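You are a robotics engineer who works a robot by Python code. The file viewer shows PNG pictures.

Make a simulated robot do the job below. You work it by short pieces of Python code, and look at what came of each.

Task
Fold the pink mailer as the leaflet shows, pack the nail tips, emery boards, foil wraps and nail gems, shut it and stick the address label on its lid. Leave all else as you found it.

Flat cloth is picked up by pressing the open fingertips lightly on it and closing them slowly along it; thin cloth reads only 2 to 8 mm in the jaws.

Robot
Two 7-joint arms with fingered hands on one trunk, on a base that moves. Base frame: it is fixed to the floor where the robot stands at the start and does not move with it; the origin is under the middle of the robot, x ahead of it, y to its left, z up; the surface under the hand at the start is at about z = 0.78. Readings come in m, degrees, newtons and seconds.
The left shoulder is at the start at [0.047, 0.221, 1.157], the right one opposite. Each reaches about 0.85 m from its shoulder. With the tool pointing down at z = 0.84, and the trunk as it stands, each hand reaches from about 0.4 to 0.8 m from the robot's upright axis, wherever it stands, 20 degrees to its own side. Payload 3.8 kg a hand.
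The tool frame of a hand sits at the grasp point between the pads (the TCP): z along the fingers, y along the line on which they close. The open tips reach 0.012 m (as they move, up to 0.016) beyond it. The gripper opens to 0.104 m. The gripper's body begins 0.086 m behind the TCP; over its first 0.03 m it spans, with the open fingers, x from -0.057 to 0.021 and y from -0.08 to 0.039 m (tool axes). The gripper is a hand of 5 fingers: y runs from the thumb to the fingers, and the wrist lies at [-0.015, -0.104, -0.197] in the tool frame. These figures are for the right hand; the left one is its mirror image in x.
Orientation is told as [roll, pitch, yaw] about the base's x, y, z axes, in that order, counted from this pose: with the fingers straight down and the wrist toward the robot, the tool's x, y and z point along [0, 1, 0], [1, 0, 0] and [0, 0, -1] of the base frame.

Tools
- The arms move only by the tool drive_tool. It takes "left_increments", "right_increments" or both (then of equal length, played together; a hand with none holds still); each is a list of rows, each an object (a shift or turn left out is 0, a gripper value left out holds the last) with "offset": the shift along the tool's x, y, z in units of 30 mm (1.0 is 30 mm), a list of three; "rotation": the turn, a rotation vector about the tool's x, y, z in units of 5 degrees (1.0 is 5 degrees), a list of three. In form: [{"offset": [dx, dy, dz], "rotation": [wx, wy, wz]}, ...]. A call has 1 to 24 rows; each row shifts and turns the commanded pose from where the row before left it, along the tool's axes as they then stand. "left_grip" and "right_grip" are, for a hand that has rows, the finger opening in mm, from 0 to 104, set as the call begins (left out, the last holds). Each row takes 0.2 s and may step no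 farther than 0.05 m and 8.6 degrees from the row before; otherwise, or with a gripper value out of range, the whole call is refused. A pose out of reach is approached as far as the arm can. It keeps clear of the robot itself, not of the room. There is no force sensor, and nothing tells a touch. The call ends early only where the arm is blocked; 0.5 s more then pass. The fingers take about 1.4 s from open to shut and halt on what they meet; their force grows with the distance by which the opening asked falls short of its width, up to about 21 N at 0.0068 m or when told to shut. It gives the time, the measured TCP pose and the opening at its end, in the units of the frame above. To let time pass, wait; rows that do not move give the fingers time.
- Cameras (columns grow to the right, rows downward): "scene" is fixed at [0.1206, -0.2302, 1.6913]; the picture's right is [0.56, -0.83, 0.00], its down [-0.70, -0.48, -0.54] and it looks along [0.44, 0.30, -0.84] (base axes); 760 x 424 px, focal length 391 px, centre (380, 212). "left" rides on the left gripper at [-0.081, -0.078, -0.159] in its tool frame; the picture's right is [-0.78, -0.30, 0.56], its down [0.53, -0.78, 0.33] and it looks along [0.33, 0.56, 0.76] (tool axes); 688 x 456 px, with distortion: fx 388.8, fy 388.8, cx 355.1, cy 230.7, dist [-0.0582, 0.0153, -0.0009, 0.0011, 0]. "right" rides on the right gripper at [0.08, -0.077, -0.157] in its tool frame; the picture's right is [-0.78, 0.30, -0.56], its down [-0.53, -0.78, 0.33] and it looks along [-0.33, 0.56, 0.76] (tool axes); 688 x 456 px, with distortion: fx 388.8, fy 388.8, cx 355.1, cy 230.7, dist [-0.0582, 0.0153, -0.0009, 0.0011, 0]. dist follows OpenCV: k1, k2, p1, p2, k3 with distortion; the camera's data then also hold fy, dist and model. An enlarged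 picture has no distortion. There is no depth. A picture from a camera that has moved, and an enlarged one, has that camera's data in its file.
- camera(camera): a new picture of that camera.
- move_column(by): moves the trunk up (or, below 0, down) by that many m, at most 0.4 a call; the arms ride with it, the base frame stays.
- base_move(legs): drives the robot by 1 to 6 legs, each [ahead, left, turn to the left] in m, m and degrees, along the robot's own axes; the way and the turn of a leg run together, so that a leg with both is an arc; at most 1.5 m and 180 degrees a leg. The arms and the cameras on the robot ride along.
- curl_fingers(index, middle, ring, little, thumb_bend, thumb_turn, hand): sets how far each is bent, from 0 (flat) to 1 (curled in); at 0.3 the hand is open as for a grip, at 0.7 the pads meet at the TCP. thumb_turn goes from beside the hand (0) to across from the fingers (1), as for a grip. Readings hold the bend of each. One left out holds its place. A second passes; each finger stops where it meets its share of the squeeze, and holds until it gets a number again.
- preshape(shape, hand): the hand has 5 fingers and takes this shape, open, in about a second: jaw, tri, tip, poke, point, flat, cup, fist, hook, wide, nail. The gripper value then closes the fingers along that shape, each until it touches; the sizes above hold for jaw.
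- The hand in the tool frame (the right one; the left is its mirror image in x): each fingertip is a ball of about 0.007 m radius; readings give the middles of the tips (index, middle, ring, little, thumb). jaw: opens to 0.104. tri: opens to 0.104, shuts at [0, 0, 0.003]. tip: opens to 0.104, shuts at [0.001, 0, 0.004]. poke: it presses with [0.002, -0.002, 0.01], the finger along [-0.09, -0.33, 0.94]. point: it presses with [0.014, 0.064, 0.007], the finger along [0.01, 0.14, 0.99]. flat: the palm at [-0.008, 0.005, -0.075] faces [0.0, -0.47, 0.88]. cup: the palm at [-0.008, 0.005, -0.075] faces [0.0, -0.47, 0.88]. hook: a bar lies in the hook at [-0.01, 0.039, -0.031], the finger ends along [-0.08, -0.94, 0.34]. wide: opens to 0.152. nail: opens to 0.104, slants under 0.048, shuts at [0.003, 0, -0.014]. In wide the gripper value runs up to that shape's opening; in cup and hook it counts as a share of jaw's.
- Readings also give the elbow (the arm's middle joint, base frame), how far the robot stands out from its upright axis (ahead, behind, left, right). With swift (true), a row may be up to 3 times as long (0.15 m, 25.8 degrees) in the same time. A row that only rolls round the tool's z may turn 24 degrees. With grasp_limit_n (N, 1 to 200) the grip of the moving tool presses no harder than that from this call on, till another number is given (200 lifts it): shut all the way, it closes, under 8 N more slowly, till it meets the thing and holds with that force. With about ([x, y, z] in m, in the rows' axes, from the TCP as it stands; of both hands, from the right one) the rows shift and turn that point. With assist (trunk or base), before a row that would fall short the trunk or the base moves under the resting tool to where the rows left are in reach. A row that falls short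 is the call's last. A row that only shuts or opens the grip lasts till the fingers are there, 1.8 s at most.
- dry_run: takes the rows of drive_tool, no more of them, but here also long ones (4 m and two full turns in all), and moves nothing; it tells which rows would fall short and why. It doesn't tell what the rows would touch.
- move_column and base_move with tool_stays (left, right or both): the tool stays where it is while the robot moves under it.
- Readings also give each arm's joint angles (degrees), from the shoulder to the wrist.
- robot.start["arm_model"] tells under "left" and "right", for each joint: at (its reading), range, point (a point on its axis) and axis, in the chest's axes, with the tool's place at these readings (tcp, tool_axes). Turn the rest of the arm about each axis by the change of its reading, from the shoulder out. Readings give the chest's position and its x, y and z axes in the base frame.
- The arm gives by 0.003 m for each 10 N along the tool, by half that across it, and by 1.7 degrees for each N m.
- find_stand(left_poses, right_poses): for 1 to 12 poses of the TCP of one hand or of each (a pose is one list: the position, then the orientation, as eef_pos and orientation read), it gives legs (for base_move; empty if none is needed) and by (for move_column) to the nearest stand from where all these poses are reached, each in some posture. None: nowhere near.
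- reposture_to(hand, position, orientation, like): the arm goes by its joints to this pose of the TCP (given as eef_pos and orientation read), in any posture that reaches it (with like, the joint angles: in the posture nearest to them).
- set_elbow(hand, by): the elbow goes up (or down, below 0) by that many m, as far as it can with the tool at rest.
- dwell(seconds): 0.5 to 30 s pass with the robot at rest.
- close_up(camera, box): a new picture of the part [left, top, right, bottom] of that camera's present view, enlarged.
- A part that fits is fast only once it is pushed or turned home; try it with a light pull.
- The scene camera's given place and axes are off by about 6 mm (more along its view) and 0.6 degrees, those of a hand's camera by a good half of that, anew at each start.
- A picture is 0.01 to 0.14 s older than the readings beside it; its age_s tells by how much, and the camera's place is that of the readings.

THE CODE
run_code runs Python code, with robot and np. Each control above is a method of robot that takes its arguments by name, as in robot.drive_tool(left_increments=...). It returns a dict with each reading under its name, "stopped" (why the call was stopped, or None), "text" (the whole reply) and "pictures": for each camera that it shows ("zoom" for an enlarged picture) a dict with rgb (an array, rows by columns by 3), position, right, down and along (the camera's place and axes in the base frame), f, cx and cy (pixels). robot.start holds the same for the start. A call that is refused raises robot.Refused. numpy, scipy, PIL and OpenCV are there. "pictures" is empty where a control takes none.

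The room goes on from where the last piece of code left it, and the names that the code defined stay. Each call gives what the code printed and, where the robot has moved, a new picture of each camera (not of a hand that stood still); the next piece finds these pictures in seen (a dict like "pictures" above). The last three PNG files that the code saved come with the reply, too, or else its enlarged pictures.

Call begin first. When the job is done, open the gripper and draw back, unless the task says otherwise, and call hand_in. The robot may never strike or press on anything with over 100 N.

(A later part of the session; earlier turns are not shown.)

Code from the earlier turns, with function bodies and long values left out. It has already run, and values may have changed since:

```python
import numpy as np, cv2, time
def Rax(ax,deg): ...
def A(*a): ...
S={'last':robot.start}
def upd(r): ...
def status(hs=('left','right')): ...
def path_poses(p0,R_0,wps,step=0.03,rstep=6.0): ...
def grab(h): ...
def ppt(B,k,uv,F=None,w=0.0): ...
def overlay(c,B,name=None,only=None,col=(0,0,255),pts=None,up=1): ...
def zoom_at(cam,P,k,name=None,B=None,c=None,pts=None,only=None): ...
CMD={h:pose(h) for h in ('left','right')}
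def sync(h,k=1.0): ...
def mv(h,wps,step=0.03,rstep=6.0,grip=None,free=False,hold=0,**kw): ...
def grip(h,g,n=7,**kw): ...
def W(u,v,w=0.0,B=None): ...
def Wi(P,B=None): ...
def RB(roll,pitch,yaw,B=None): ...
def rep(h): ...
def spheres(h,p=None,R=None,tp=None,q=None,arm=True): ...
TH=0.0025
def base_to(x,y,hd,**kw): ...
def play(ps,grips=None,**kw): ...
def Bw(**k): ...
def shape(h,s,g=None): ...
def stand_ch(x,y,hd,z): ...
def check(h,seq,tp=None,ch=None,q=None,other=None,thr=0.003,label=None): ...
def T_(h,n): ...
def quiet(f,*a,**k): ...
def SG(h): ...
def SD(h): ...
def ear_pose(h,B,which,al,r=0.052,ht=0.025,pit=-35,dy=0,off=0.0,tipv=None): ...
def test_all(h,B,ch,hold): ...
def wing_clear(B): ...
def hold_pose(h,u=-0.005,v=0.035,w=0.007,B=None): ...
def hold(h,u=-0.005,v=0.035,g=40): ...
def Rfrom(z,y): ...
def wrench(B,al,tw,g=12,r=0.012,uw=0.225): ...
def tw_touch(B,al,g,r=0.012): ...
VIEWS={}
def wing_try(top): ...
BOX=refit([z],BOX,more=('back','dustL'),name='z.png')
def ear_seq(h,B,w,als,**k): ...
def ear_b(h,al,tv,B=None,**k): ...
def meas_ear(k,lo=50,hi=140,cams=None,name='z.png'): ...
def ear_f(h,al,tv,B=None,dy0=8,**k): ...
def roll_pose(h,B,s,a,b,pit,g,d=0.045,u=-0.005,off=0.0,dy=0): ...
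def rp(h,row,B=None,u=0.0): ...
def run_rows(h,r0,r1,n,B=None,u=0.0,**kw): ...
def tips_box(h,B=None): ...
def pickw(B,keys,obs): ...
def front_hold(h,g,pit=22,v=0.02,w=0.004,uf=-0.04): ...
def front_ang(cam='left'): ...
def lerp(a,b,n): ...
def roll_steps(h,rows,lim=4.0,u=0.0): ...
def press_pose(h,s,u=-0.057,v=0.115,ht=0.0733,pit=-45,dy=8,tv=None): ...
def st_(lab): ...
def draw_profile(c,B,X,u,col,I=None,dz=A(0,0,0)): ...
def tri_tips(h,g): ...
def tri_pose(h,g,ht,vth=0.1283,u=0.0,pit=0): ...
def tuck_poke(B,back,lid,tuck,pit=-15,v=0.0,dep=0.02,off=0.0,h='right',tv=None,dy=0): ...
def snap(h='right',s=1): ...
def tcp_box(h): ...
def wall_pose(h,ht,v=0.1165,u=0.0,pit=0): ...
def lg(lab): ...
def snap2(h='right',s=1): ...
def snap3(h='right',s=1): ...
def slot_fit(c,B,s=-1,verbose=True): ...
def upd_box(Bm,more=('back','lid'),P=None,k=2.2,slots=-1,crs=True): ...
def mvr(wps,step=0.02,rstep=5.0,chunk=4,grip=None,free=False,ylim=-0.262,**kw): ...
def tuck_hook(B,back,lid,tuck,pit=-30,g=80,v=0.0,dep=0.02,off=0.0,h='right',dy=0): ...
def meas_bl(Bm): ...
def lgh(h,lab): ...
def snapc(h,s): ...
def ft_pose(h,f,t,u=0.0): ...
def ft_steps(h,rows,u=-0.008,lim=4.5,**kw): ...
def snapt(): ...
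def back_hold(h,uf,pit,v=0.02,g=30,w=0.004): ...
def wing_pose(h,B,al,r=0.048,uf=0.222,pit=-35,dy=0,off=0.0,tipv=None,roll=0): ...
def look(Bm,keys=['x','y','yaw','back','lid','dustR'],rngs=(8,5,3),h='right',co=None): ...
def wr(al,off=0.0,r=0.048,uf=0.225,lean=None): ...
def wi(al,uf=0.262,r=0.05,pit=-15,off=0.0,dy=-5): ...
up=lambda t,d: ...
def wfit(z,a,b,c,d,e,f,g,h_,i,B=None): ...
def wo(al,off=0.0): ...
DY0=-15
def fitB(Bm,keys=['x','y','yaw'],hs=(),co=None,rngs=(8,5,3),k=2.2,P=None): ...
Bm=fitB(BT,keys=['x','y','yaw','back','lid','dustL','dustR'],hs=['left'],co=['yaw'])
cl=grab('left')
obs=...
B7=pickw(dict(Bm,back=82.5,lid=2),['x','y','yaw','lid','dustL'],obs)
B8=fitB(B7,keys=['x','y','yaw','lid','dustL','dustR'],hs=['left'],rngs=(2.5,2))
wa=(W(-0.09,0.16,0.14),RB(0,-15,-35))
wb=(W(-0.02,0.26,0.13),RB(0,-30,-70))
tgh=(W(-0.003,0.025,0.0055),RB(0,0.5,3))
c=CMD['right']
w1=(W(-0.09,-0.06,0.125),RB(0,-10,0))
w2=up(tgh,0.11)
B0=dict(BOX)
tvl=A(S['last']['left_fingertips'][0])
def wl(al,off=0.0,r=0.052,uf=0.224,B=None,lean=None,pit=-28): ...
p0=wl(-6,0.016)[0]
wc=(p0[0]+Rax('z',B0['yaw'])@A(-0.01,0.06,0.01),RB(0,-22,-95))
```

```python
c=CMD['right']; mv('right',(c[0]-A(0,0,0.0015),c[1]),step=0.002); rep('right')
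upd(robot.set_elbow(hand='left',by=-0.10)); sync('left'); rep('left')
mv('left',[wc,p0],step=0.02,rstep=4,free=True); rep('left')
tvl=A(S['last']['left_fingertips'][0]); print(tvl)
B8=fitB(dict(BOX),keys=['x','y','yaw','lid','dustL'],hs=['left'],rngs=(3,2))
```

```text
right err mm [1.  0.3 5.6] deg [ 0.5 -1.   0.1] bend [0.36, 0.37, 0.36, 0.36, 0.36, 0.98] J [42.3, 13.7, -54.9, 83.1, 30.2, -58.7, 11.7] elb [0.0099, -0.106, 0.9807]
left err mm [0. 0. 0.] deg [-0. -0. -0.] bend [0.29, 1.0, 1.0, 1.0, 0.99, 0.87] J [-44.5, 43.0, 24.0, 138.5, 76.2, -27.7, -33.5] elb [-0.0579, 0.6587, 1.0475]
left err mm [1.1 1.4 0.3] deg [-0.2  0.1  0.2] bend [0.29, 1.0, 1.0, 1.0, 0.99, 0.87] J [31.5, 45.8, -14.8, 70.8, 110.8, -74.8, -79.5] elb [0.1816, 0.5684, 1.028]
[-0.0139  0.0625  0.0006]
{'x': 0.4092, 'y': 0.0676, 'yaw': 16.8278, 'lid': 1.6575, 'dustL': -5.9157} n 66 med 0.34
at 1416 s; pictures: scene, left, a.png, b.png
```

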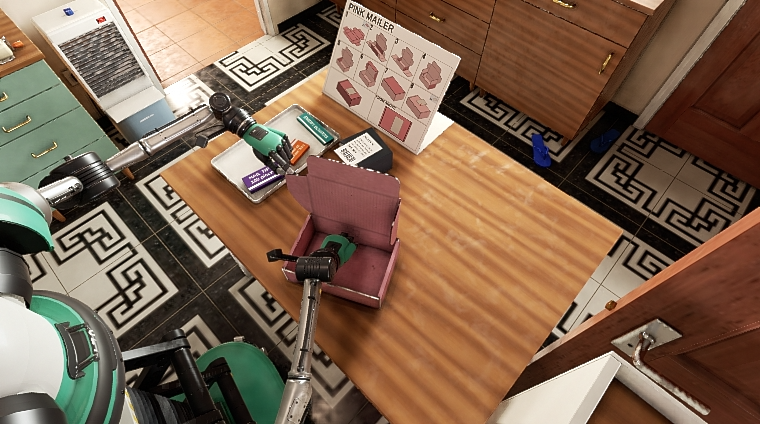

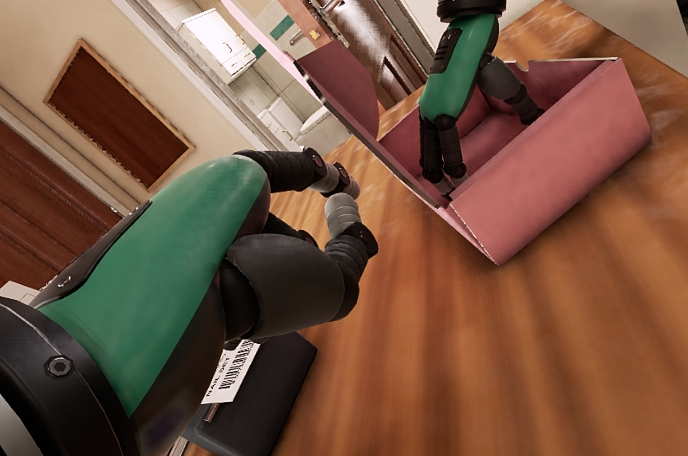

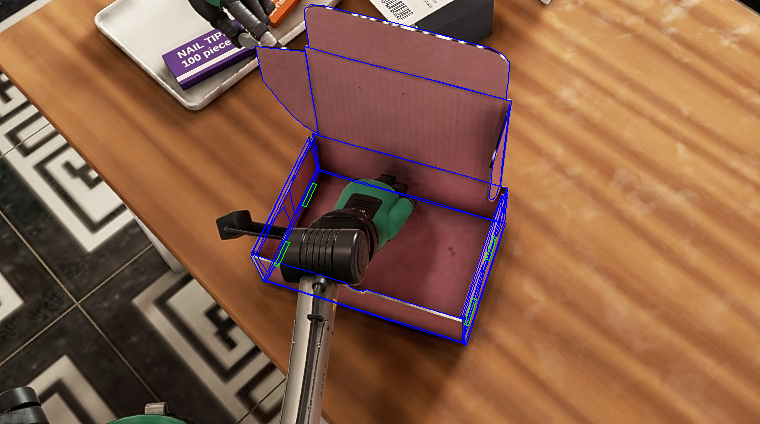

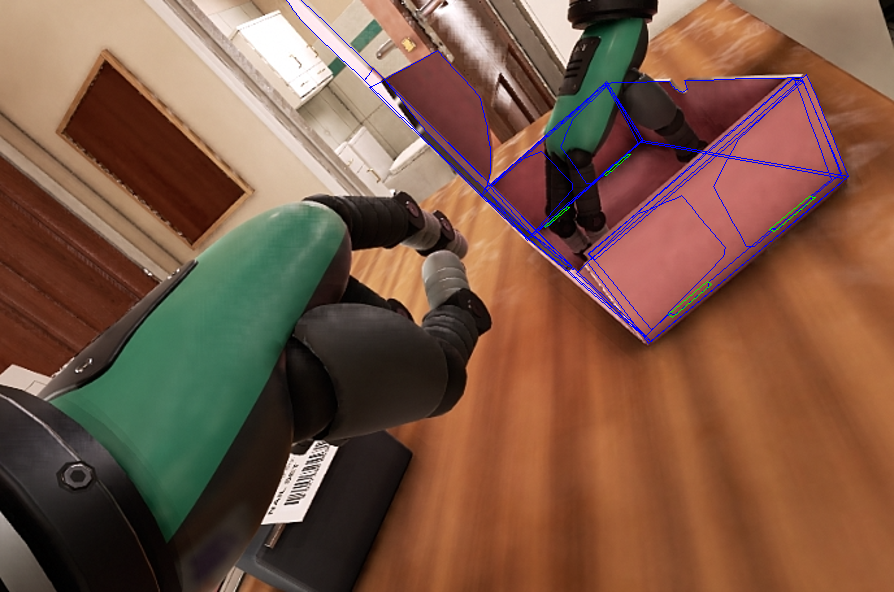

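```python
play({'left':[wl(-6,0.008)[0],wl(-6,0.003)[0]]+[wl(a)[0] for a in np.arange(-6,45.1,2.5)]}); rep('left')
B5=fitB(wl(44)[1],keys=['x','y','yaw','lid','dustL'],hs=['left'],co=['lid','dustL'],rngs=(5,3,2))
```

```text
left err mm [ 0.8  0.9 -0.1] deg [-0.2  0.1 -0.1] bend [0.29, 1.0, 1.0, 1.0, 0.99, 0.87] J [0.7, 55.0, -4.8, 105.2, 110.0, -50.0, -65.9] elb [0.0963, 0.6344, 1.0281]
{'x': 0.4067, 'y': 0.0669, 'yaw': 16.6079, 'lid': 13.4259, 'dustL': 45.087} n 61 med 0.27
at 1421 s; pictures: scene, left, a.png, b.png
```

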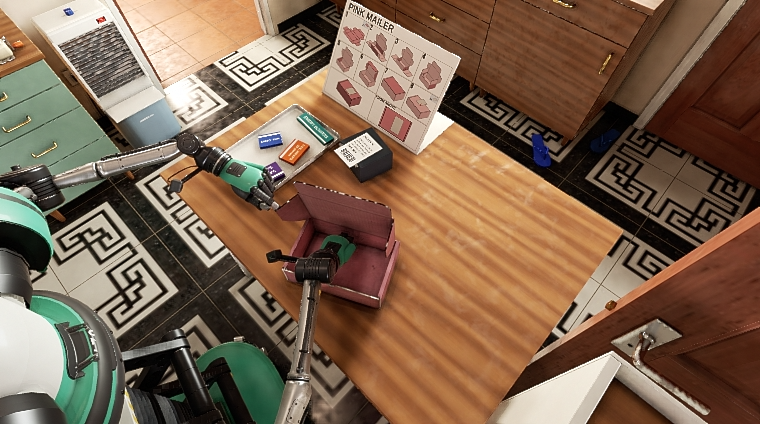

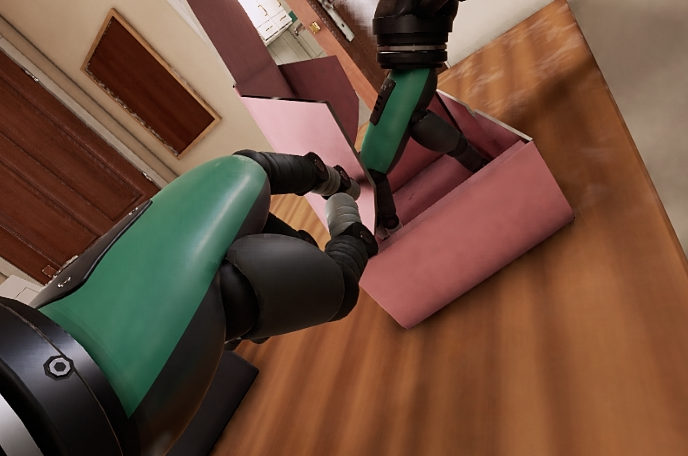

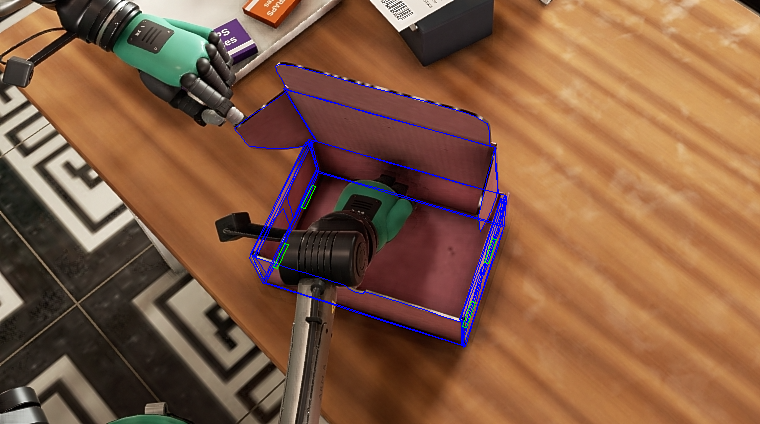

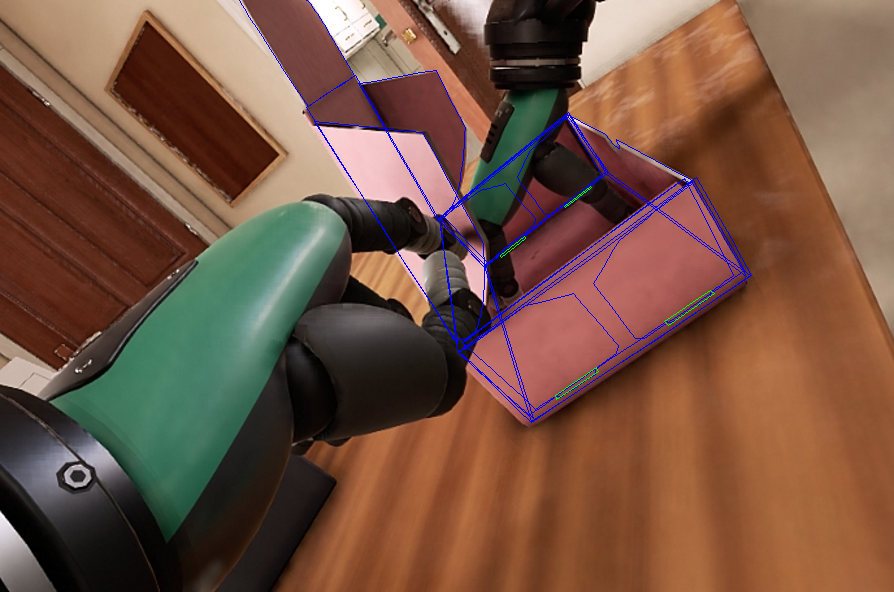

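```python
rr=lambda a: float(np.interp(a,[44,75],[0.052,0.047]))
play({'left':[wl(a,r=rr(a))[0] for a in np.arange(46.5,91.6,2.5)]}); rep('left')
B5=fitB(wl(91)[1],keys=['x','y','yaw','lid','dustL'],hs=['left'],co=['lid','dustL'],rngs=(5,3,2))
check('left',[(a,)+wl(a,r=0.047) for a in (110,135)],tp=T_('left','point'),other=spheres('right'))
```

```text
left err mm [ 1.3 -0.4 -0.6] deg [-0.1  0.  -0.2] bend [0.3, 1.0, 1.0, 1.0, 0.99, 0.87] J [1.6, 56.4, -10.1, 112.6, 96.1, -36.4, -47.6] elb [0.0989, 0.637, 1.0352]
{'x': 0.4055, 'y': 0.067, 'yaw': 16.7233, 'lid': 4.2343, 'dustL': 102.1681} n 59 med 0.22
110 [  5.  55. -13. 114.  86. -34. -37.]  elb [0.1  0.63 1.03] (0.071, 'index3', 'palm') [] ['dustL:index3(out) -1']
135 [  8.  51. -15. 113.  73. -34. -25.]  elb [0.11 0.61 1.01] (0.064, 'index3', 'palm') [] ['dustL:index3(out) -0']
at 1425 s; pictures: scene, left, a.png, b.png
```

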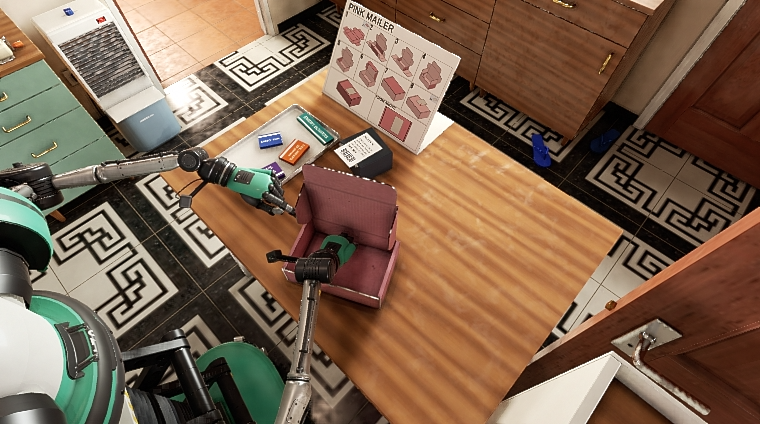

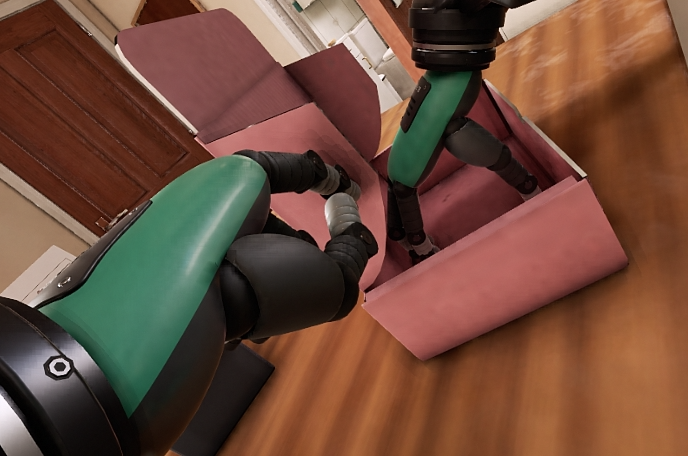

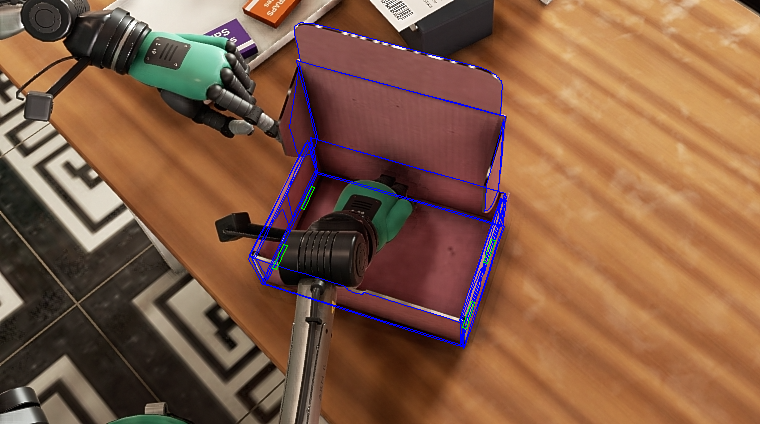

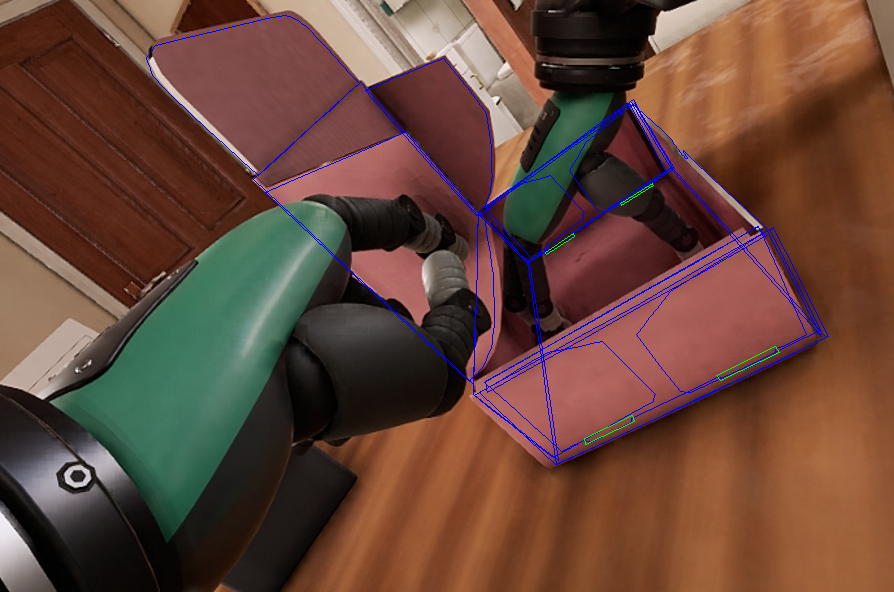

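```python
play({'left':[wl(a,r=0.047)[0] for a in np.arange(94,135.1,2.5)]}); rep('left')
z1=zoom_at('scene',W(0.05,0.10,0.15),6,'a.png',B=wl(134)[1],only=['dustL','lid'])
play({'left':[wl(a,r=0.047,lean=0)[0] for a in (126,118,110,102,94,86,78,70,62)]}); sync('left',0.3)
z=zoom_at('scene',W(0.05,0.10,0.15),6,'b.png')
overlay(z,Bw(dustL=90),'c.png',only=['dustL','lid','back']);
```

```text
left err mm [-0.3  0.5 -0.3] deg [-0.   0.1 -0.5] bend [0.28, 1.0, 1.0, 1.0, 0.99, 0.87] J [8.8, 53.7, -16.9, 113.2, 75.8, -32.1, -25.9] elb [0.1186, 0.6213, 1.0223]
at 1432 s; pictures: scene, left, a.png, b.png, c.png
```

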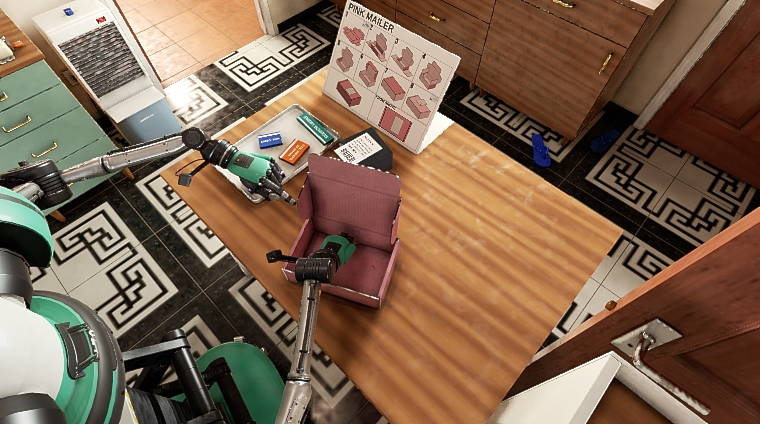

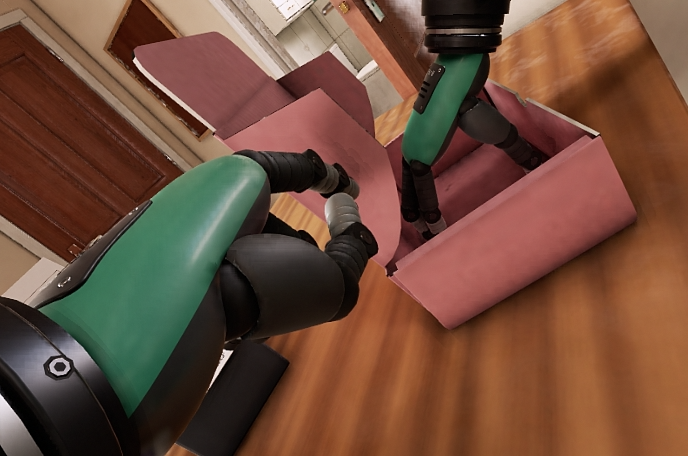

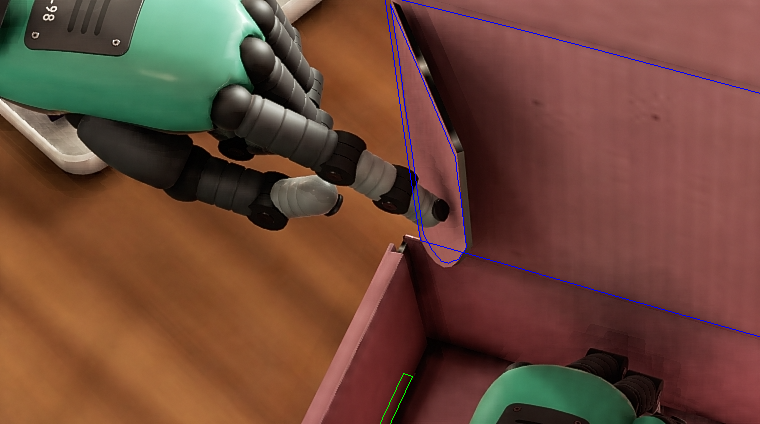

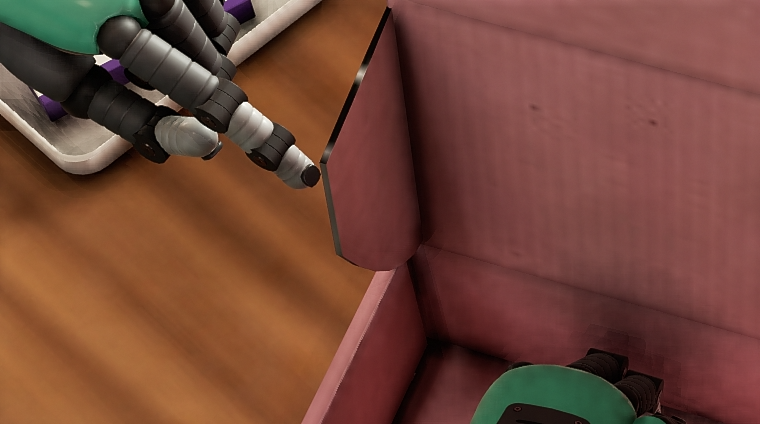

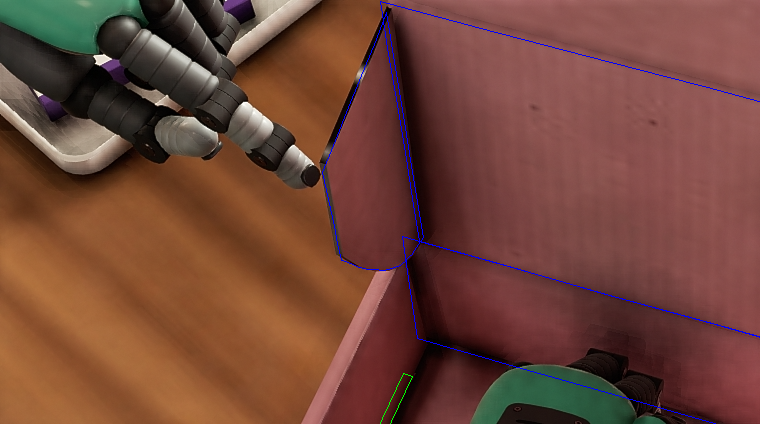

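```python
BOX['dustL']=90; BOX['dustR']=89; BOX['lid']=1.5
def tk(th,lag,v=-0.035,r=0.05,B=None,dl=0.0,dy=0):
    B2=dict(B or BOX,tuck=th); B2['lid']+=dl
    P=ppt(B2,'tuck',[(0.296+r,v)],w=-TH/2)[0]; a=B2['back']+B2['lid']+th-90
    R=RB(0,-a+lag,dy,B2); return (P-R@A(0,0,0.003),R),B2
lagf=lambda th: float(np.interp(th,[0,20,45,100],[-12,-20,-10,16]))
lw=(W(-0.04,0.1165,0.05),RB(0,-10,-90))
for st in [(-0.11,0.22,-20,1.205),(-0.11,0.22,-20,1.28),(-0.14,0.18,-10,1.25)]:
    ch=stand_ch(*st); print('==',st)
    check('left',[('wall',lw,BOX)],tp=T_('left',30),ch=ch,q=A(10,50,-20,110,90,-45,-45),thr=0.012)
    oth=spheres('left',*lw,tp=T_('left',10),arm=False)
    check('right',[(th,)+tk(th,lagf(th)) for th in (0,30,60,100)],tp=T_('right',4),ch=ch,other=oth,thr=0.012)
```

```text
== (-0.11, 0.22, -20, 1.205)
wall [ 13.  42. -27. 115.  56. -54. -20.]  elb [0.12 0.57 0.98]  [] ['fearL:thumb3(out) 11', 'sideL:thumb3(out) 8', 'spineL:little3(in) 11', 'innerL:little3(out) 9']
0 [ 74.   2. -45.  63.  43. -72.   6.]  elb [ 0.12 -0.08  1.12] (0.197, 'thumb2', 'little1') [] ['tuck:thumb3(in) -1']
30 [ 45.  14. -37.  96.  28. -42.   9.]  elb [ 0.02 -0.12  1.  ] (0.174, 'thumb2', 'little1') [] ['tuck:thumb3(in) -1']
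60 [ 31.  17. -34. 100.  23. -18.   6.]  elb [-0.04 -0.11  0.96] (0.131, 'cam', 'palm') [] ['tuck:thumb3(in) -0']
100 [ 26.  16. -38.  86.  20.  21.   6.]  elb [-0.06 -0.1   0.94] (0.074, 'cam', 'palm') [] ['tuck:thumb3(in) -0']
== (-0.11, 0.22, -20, 1.28)
wall [ 11.  37. -32. 101.  57. -46. -30.]  elb [0.1  0.55 1.04]  [] ['fearL:thumb3(out) 11', 'sideL:thumb3(out) 8', 'spineL:little3(in) 11', 'innerL:little3(out) 9']
0 [ 67.   1. -48.  57.  42. -63.   3.]  elb [ 0.1  -0.07  1.17] (0.197, 'thumb2', 'little1') [] ['tuck:thumb3(in) -1']
30 [ 38.  13. -38.  87.  29. -31.   3.]  elb [-0.01 -0.1   1.06] (0.174, 'thumb2', 'little1') [] ['tuck:thumb3(in) -1']
60 [ 28.  17. -40.  88.  28.  -4.   2.]  elb [-0.05 -0.11  1.03] (0.131, 'cam', 'palm') [] ['tuck:thumb3(in) -0']
100 [ 28.  13. -45.  67.  22.  36.   6.]  elb [-0.05 -0.09  1.03] (0.074, 'cam', 'palm') [] ['tuck:thumb3(in) -0']
== (-0.14, 0.18, -10, 1.25)
wall [ 24.  33. -38.  95.  66. -52. -38.]  elb [0.06 0.52 1.02]  [] ['fearL:thumb3(out) 11', 'sideL:thumb3(out) 8', 'spineL:little3(in) 11', 'innerL:little3(out) 9']
0 [ 69.   8. -45.  62.  40. -68.  10.]  elb [ 0.12 -0.11  1.15] (0.197, 'thumb2', 'little1') [] ['tuck:thumb3(in) -1']
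30 [ 38.  17. -34.  94.  18. -37.  16.]  elb [ 0.02 -0.14  1.03] (0.174, 'thumb2', 'little1') [] ['tuck:thumb3(in) -1']
60 [ 23.  15. -28.  95.  10. -12.  13.]  elb [-0.04 -0.12  0.99] (0.131, 'cam', 'palm') [] ['tuck:thumb3(in) -0']
100 [ 19.  10. -26.  78.   8.  27.   8.]  elb [-0.06 -0.1   0.98] (0.074, 'cam', 'palm') [] ['tuck:thumb3(in) -0']
at 1432 s; pictures: none, as the robot has not moved
```

```python
c=CMD['right']; mv('right',up(c,0.02),step=0.006); 
t0=tk(0,lagf(0))[0]
ab=(t0[0]+A(0,0,0.05),t0[1])
w1=up(c,0.115); w2=(W(0.0,-0.03,0.28),RB(0,-15,0)); w3=(W(0.03,-0.035,0.325),t0[1])
check('right',[(i,p,BOX) for i,p in enumerate(path_poses(*CMD['right'],[w1,w2,w3,ab],0.05,15))],tp=T_('right',50),thr=0.015,other=spheres('left'))
```

```text
0 [ 47.  15. -54.  90.  34. -68.  14.]  elb [ 0.03 -0.12  1.  ] (0.091, 'palm', 'index3') [] []
1 [ 51.  15. -52.  93.  36. -74.  15.]  elb [ 0.04 -0.12  1.01] (0.089, 'index1', 'index3') [] []
2 [ 52.  17. -49.  97.  37. -75.  16.]  elb [ 0.04 -0.13  1.02] (0.106, 'index2', 'index3') [] []
3 [ 53.  19. -46. 101.  38. -76.  16.]  elb [ 0.04 -0.14  1.03] (0.128, 'index3', 'index2') [] []
4 [ 55.  20. -43. 103.  40. -76.  16.]  elb [ 0.04 -0.15  1.04] (0.156, 'index3', 'index2') [] []
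5 [ 57.  21. -40. 104.  41. -76.  16.]  elb [ 0.04 -0.16  1.05] (0.189, 'index3', 'index2') [] []
6 [ 64.  16. -40.  96.  44. -82.  14.]  elb [ 0.07 -0.15  1.07] (0.201, 'index3', 'index2') [] []
7 [ 71.  12. -41.  87.  46. -86.  12.]  elb [ 0.09 -0.13  1.1 ] (0.215, 'index3', 'index1') [] []
8 [ 75.   7. -42.  75.  45. -82.   9.]  elb [ 0.11 -0.11  1.12] (0.216, 'thumb3', 'index2') [] []
9 [ 80.   1. -43.  62.  45. -77.   6.]  elb [ 0.13 -0.08  1.14] (0.214, 'thumb3', 'index2') [] []
at 1433 s; pictures: scene, right
```

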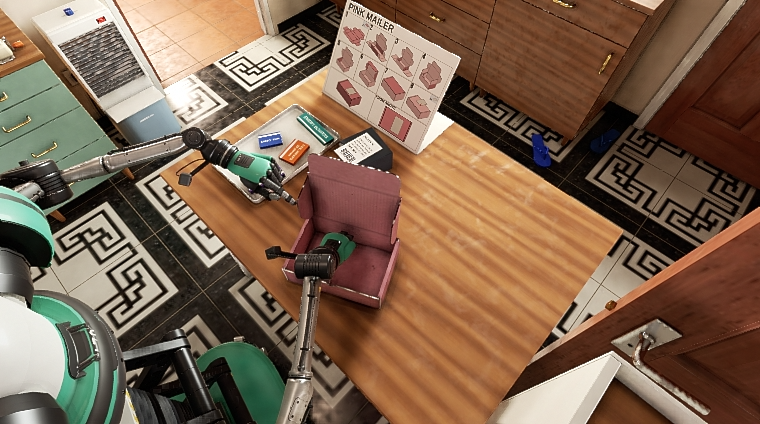

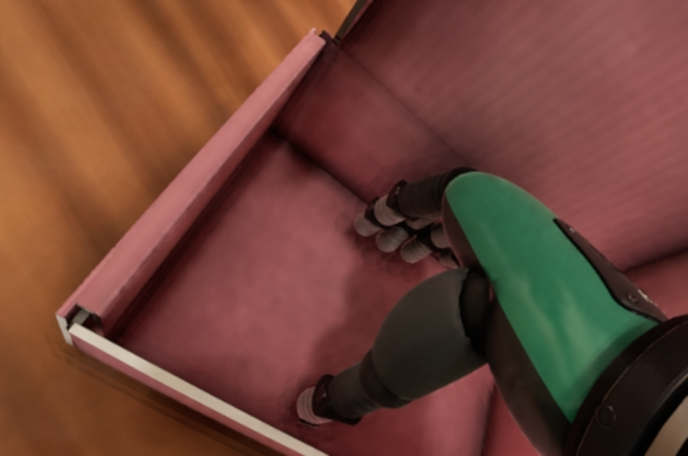

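```python
mvr([w1,w2,w3],step=0.025,grip=50,free=True)
c=CMD['left']
l1=(c[0]+Rax('z',BOX['yaw'])@A(-0.04,0.03,0.0),c[1])
mv('left',l1,step=0.02,free=True); shape('left','jaw',45)
lw=(W(-0.042,0.1165,0.048),RB(0,-8,-90))
check('left',[(i,p,BOX) for i,p in enumerate(path_poses(*CMD['left'],[up(lw,0.065),lw],0.04,15))],tp=T_('left',45),thr=0.015,other=spheres('right'))
mv('left',up(lw,0.065),step=0.02,free=True)
B8=fitB(dict(BOX),keys=['x','y','yaw','lid','tuck'],hs=['left','right'],rngs=(3,2))
```

```text
elbow min y -0.153 [0.0924, -0.1323, 1.1021]
0 [ -4.  62.  -6. 118.  98. -40. -47.]  elb [0.1  0.66 1.06] (0.228, 'middle1', 'index3') [] []
1 [  5.  59. -15. 121.  81. -45. -30.]  elb [0.11 0.64 1.04] (0.207, 'middle1', 'thumb3') [] []
2 [ 14.  53. -22. 122.  68. -53. -19.]  elb [0.13 0.61 1.02] (0.185, 'middle1', 'thumb3') [] ['dustL:little2(out) 5']
3 [ 22.  46. -29. 122.  58. -62. -10.]  elb [0.15 0.57 1.  ] (0.162, 'middle1', 'thumb3') [] []
4 [ 19.  45. -31. 119.  56. -58. -13.]  elb [0.14 0.57 1.  ] (0.186, 'middle1', 'thumb3') [] []
5 [ 17.  44. -32. 115.  55. -54. -16.]  elb [0.13 0.57 0.99] (0.211, 'palm', 'thumb3') [] []
{'x': 0.408, 'y': 0.0672, 'yaw': 16.7036, 'lid': 0.3941, 'tuck': 0.9108} n 67 med 0.48
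at 1445 s; pictures: scene, right, left, a.png, b.png, c.png
```

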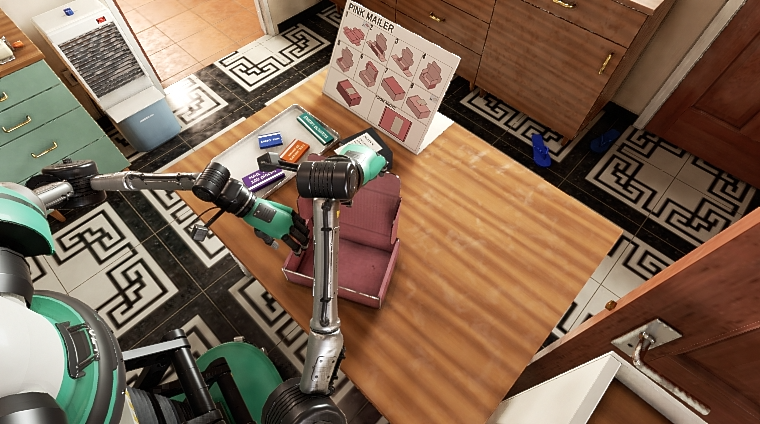

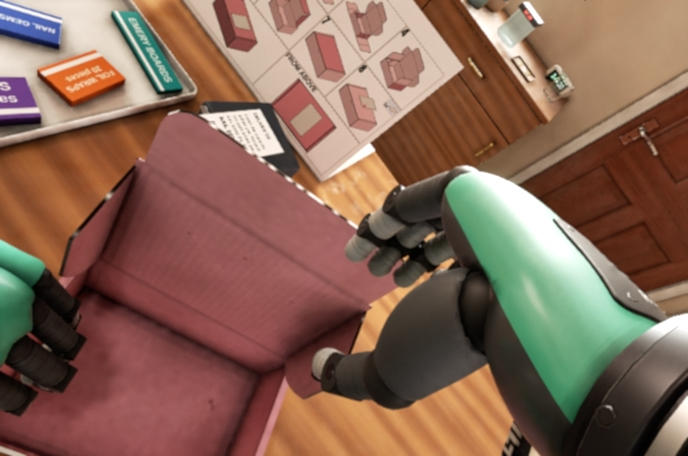

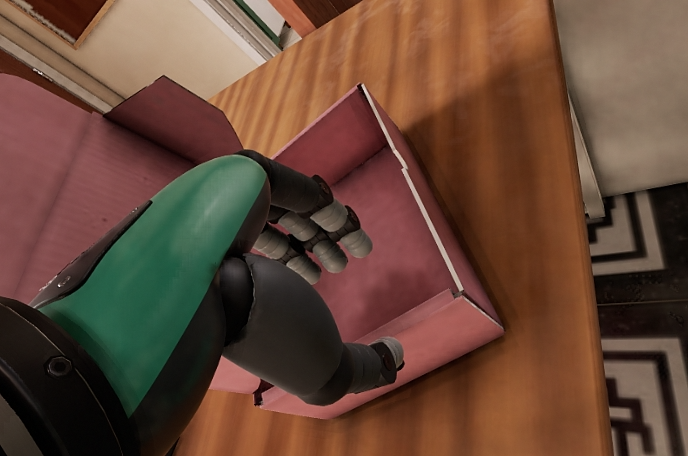

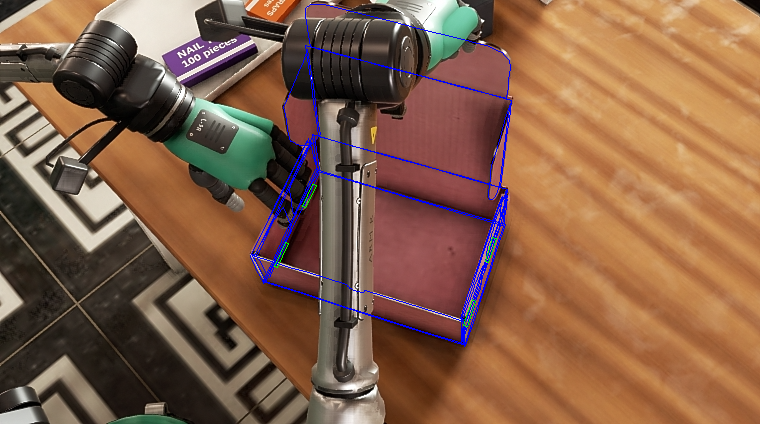

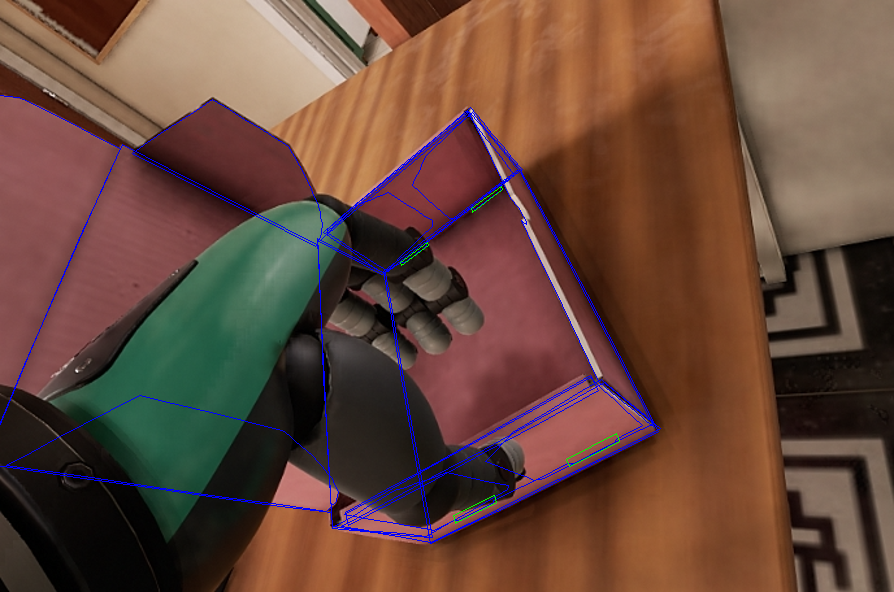

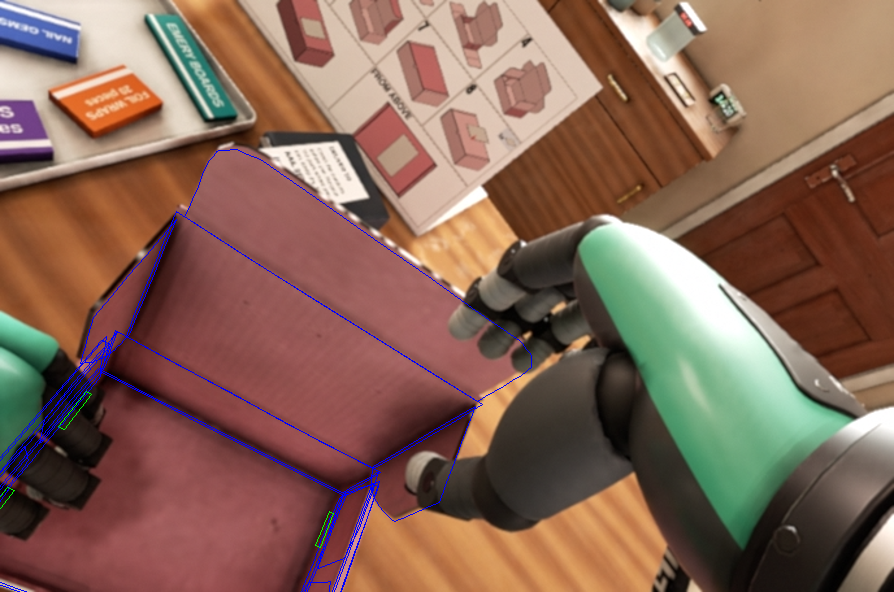

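```python
for k in ('x','y','yaw','lid'): BOX[k]=B8[k]
lw=(W(-0.042,0.1165,0.046),RB(0,-5,-94))
mv('left',lw,step=0.012,free=True); grip('left',0,6); rep('left'); print(S['last']['left_opening'],np.round(S['last']['left_fingertips'],4))
B8=fitB(dict(BOX),keys=['x','y','yaw','lid','tuck'],hs=['left','right'],rngs=(6,3,2),co=['yaw'])
```

```text
left err mm [ 1.   0.6 -0.7] deg [-0.2  0.1 -0. ] bend [0.7, 0.71, 0.71, 0.72, 0.65, 1.0] J [24.1, 46.5, -38.7, 112.9, 60.0, -54.7, -17.6] elb [0.1567, 0.5701, 1.0041]
0.0028 [[-0.0096  0.0064  0.0035]
 [ 0.0107  0.0048  0.0024]
 [ 0.0274  0.0022  0.0006]
 [ 0.0414  0.0038 -0.0126]
 [-0.0019 -0.0128  0.0031]]
{'x': 0.4102, 'y': 0.0711, 'yaw': 20.2082, 'lid': -1.5031, 'tuck': 2.4594} n 53 med 0.51
at 1449 s; pictures: scene, left, a.png, b.png, c.png
```

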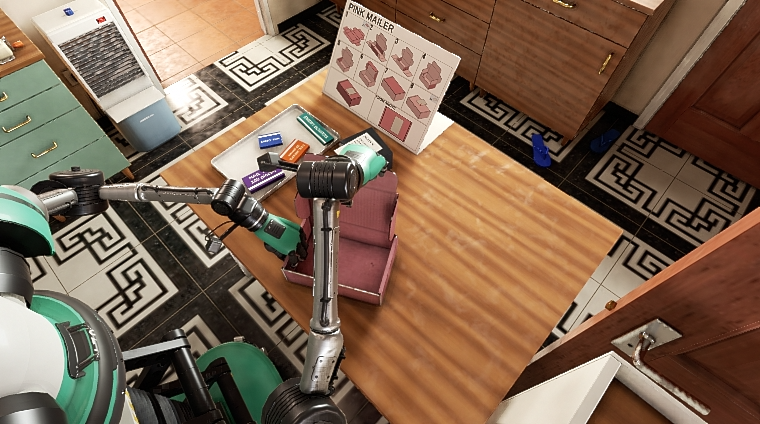

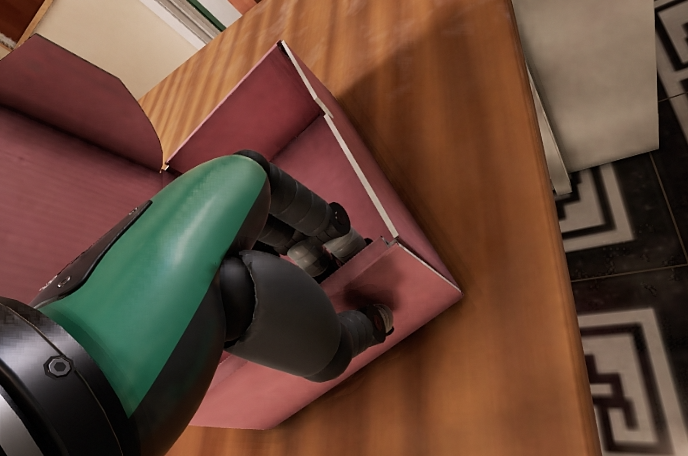

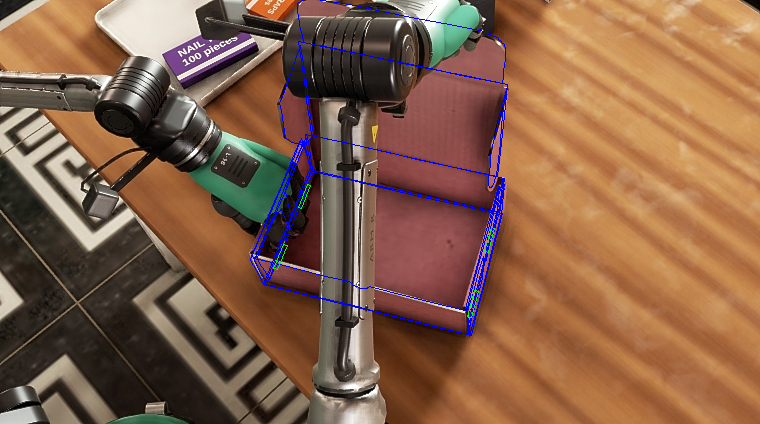

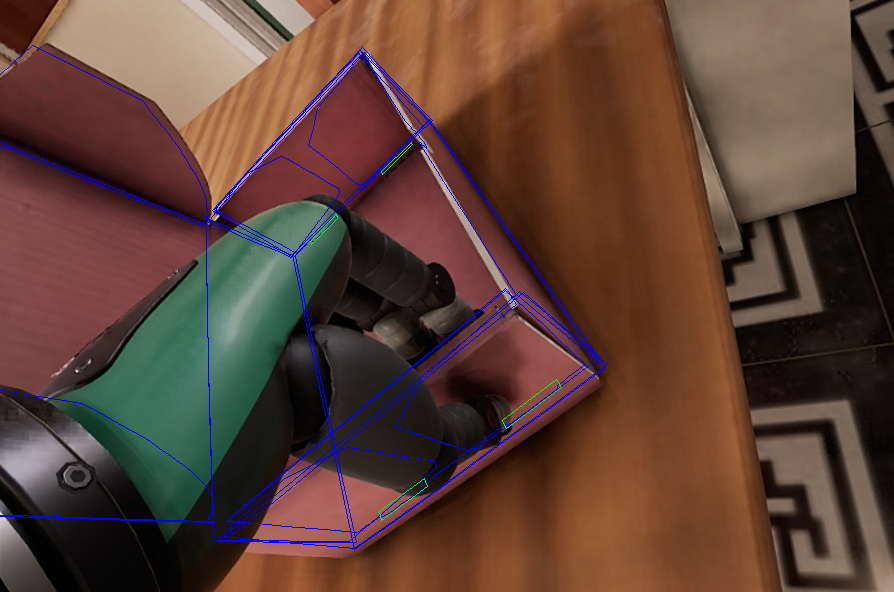

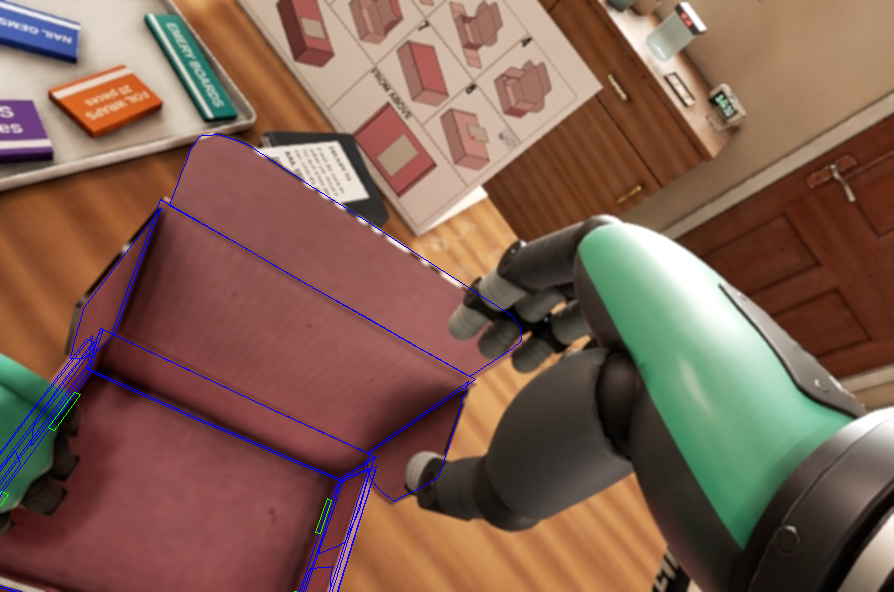

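```python
B9=fitB(dict(B8,lid=0.4,tuck=0,roll=-1),keys=['x','y','z','yaw','roll','pitch','lid'],hs=['left','right'],rngs=(8,5,3,2))
```

```text
{'x': 0.4052, 'y': 0.0773, 'z': 0.7915, 'yaw': 19.5315, 'roll': 2.4005, 'pitch': 1.1022, 'lid': 1.8946} n 78 med 0.33
at 1449 s; pictures: a.png, b.png, c.png
```

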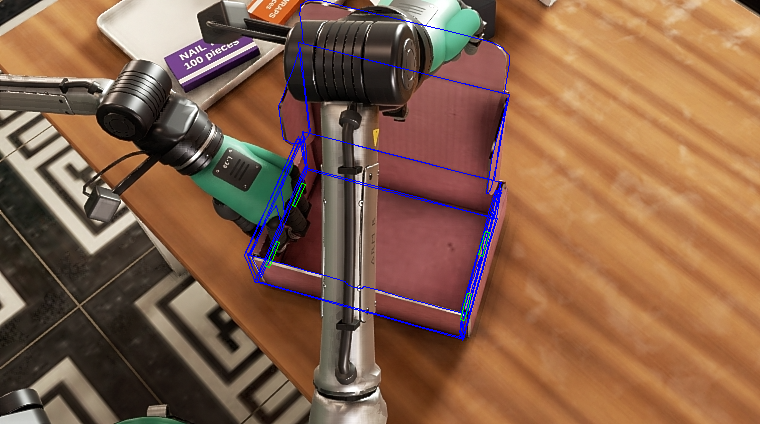

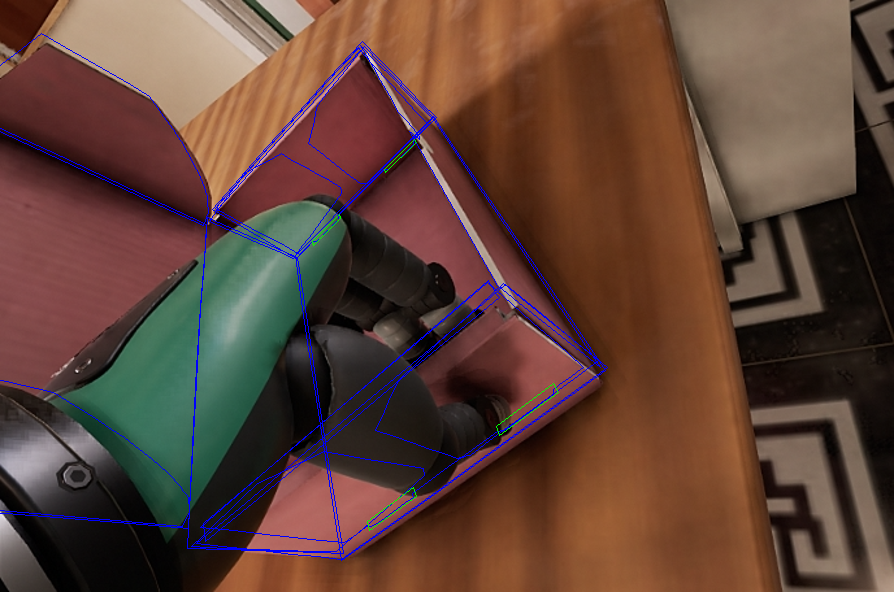

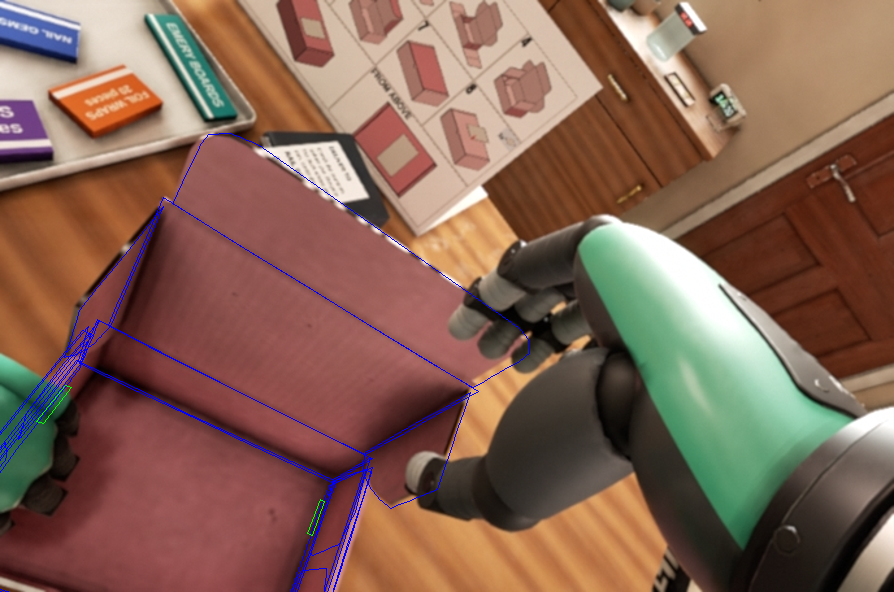

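```python
cl=grab('left'); cr=grab('right')
obs=[('front',(-0.148,-0.117),(280,42),cl,0),('front',(-0.148,0.117),(391,237),cl,0),('sideL',(-0.077,0.192),(397,243),cl,-TH),('sideL',(-0.077,0.12),(461,293),cl,-TH),('sideL',(0.077,0.12),(265,428),cl,-TH),
('dustR',(0.267,-0.172),(37,34),cl,0),('dustR',(0.2135,-0.172),(118,76),cl,0),('back',(0.148,-0.117),(162,168),cl,0),('base',(-0.076,-0.1118),(322,115),cl,0)]
B9=pickw(dict(B8,lid=0.4,tuck=0),['x','y','yaw','roll','z','lid','sideL'],obs[:-1])
overlay(cl,B9,'a.png',up=1.3); overlay(cr,B9,'b.png',up=1.3); zoom_at('scene',W(0,0,0.1),2.2,'c.png',B=B9);
```

```text
{'x': 0.4124, 'y': 0.0724, 'yaw': 18.6865, 'roll': 0.6038, 'z': 0.7823, 'lid': 0.4215, 'sideL': 89.0864} [ 0.3 -0.6 -3.2  0.   0.2 -0.1  2.5  0.6  2.2 -0.8 -0.5 -1.3  0.2  2.1 -0.2 -0.4]
at 1449 s; pictures: a.png, b.png, c.png
```

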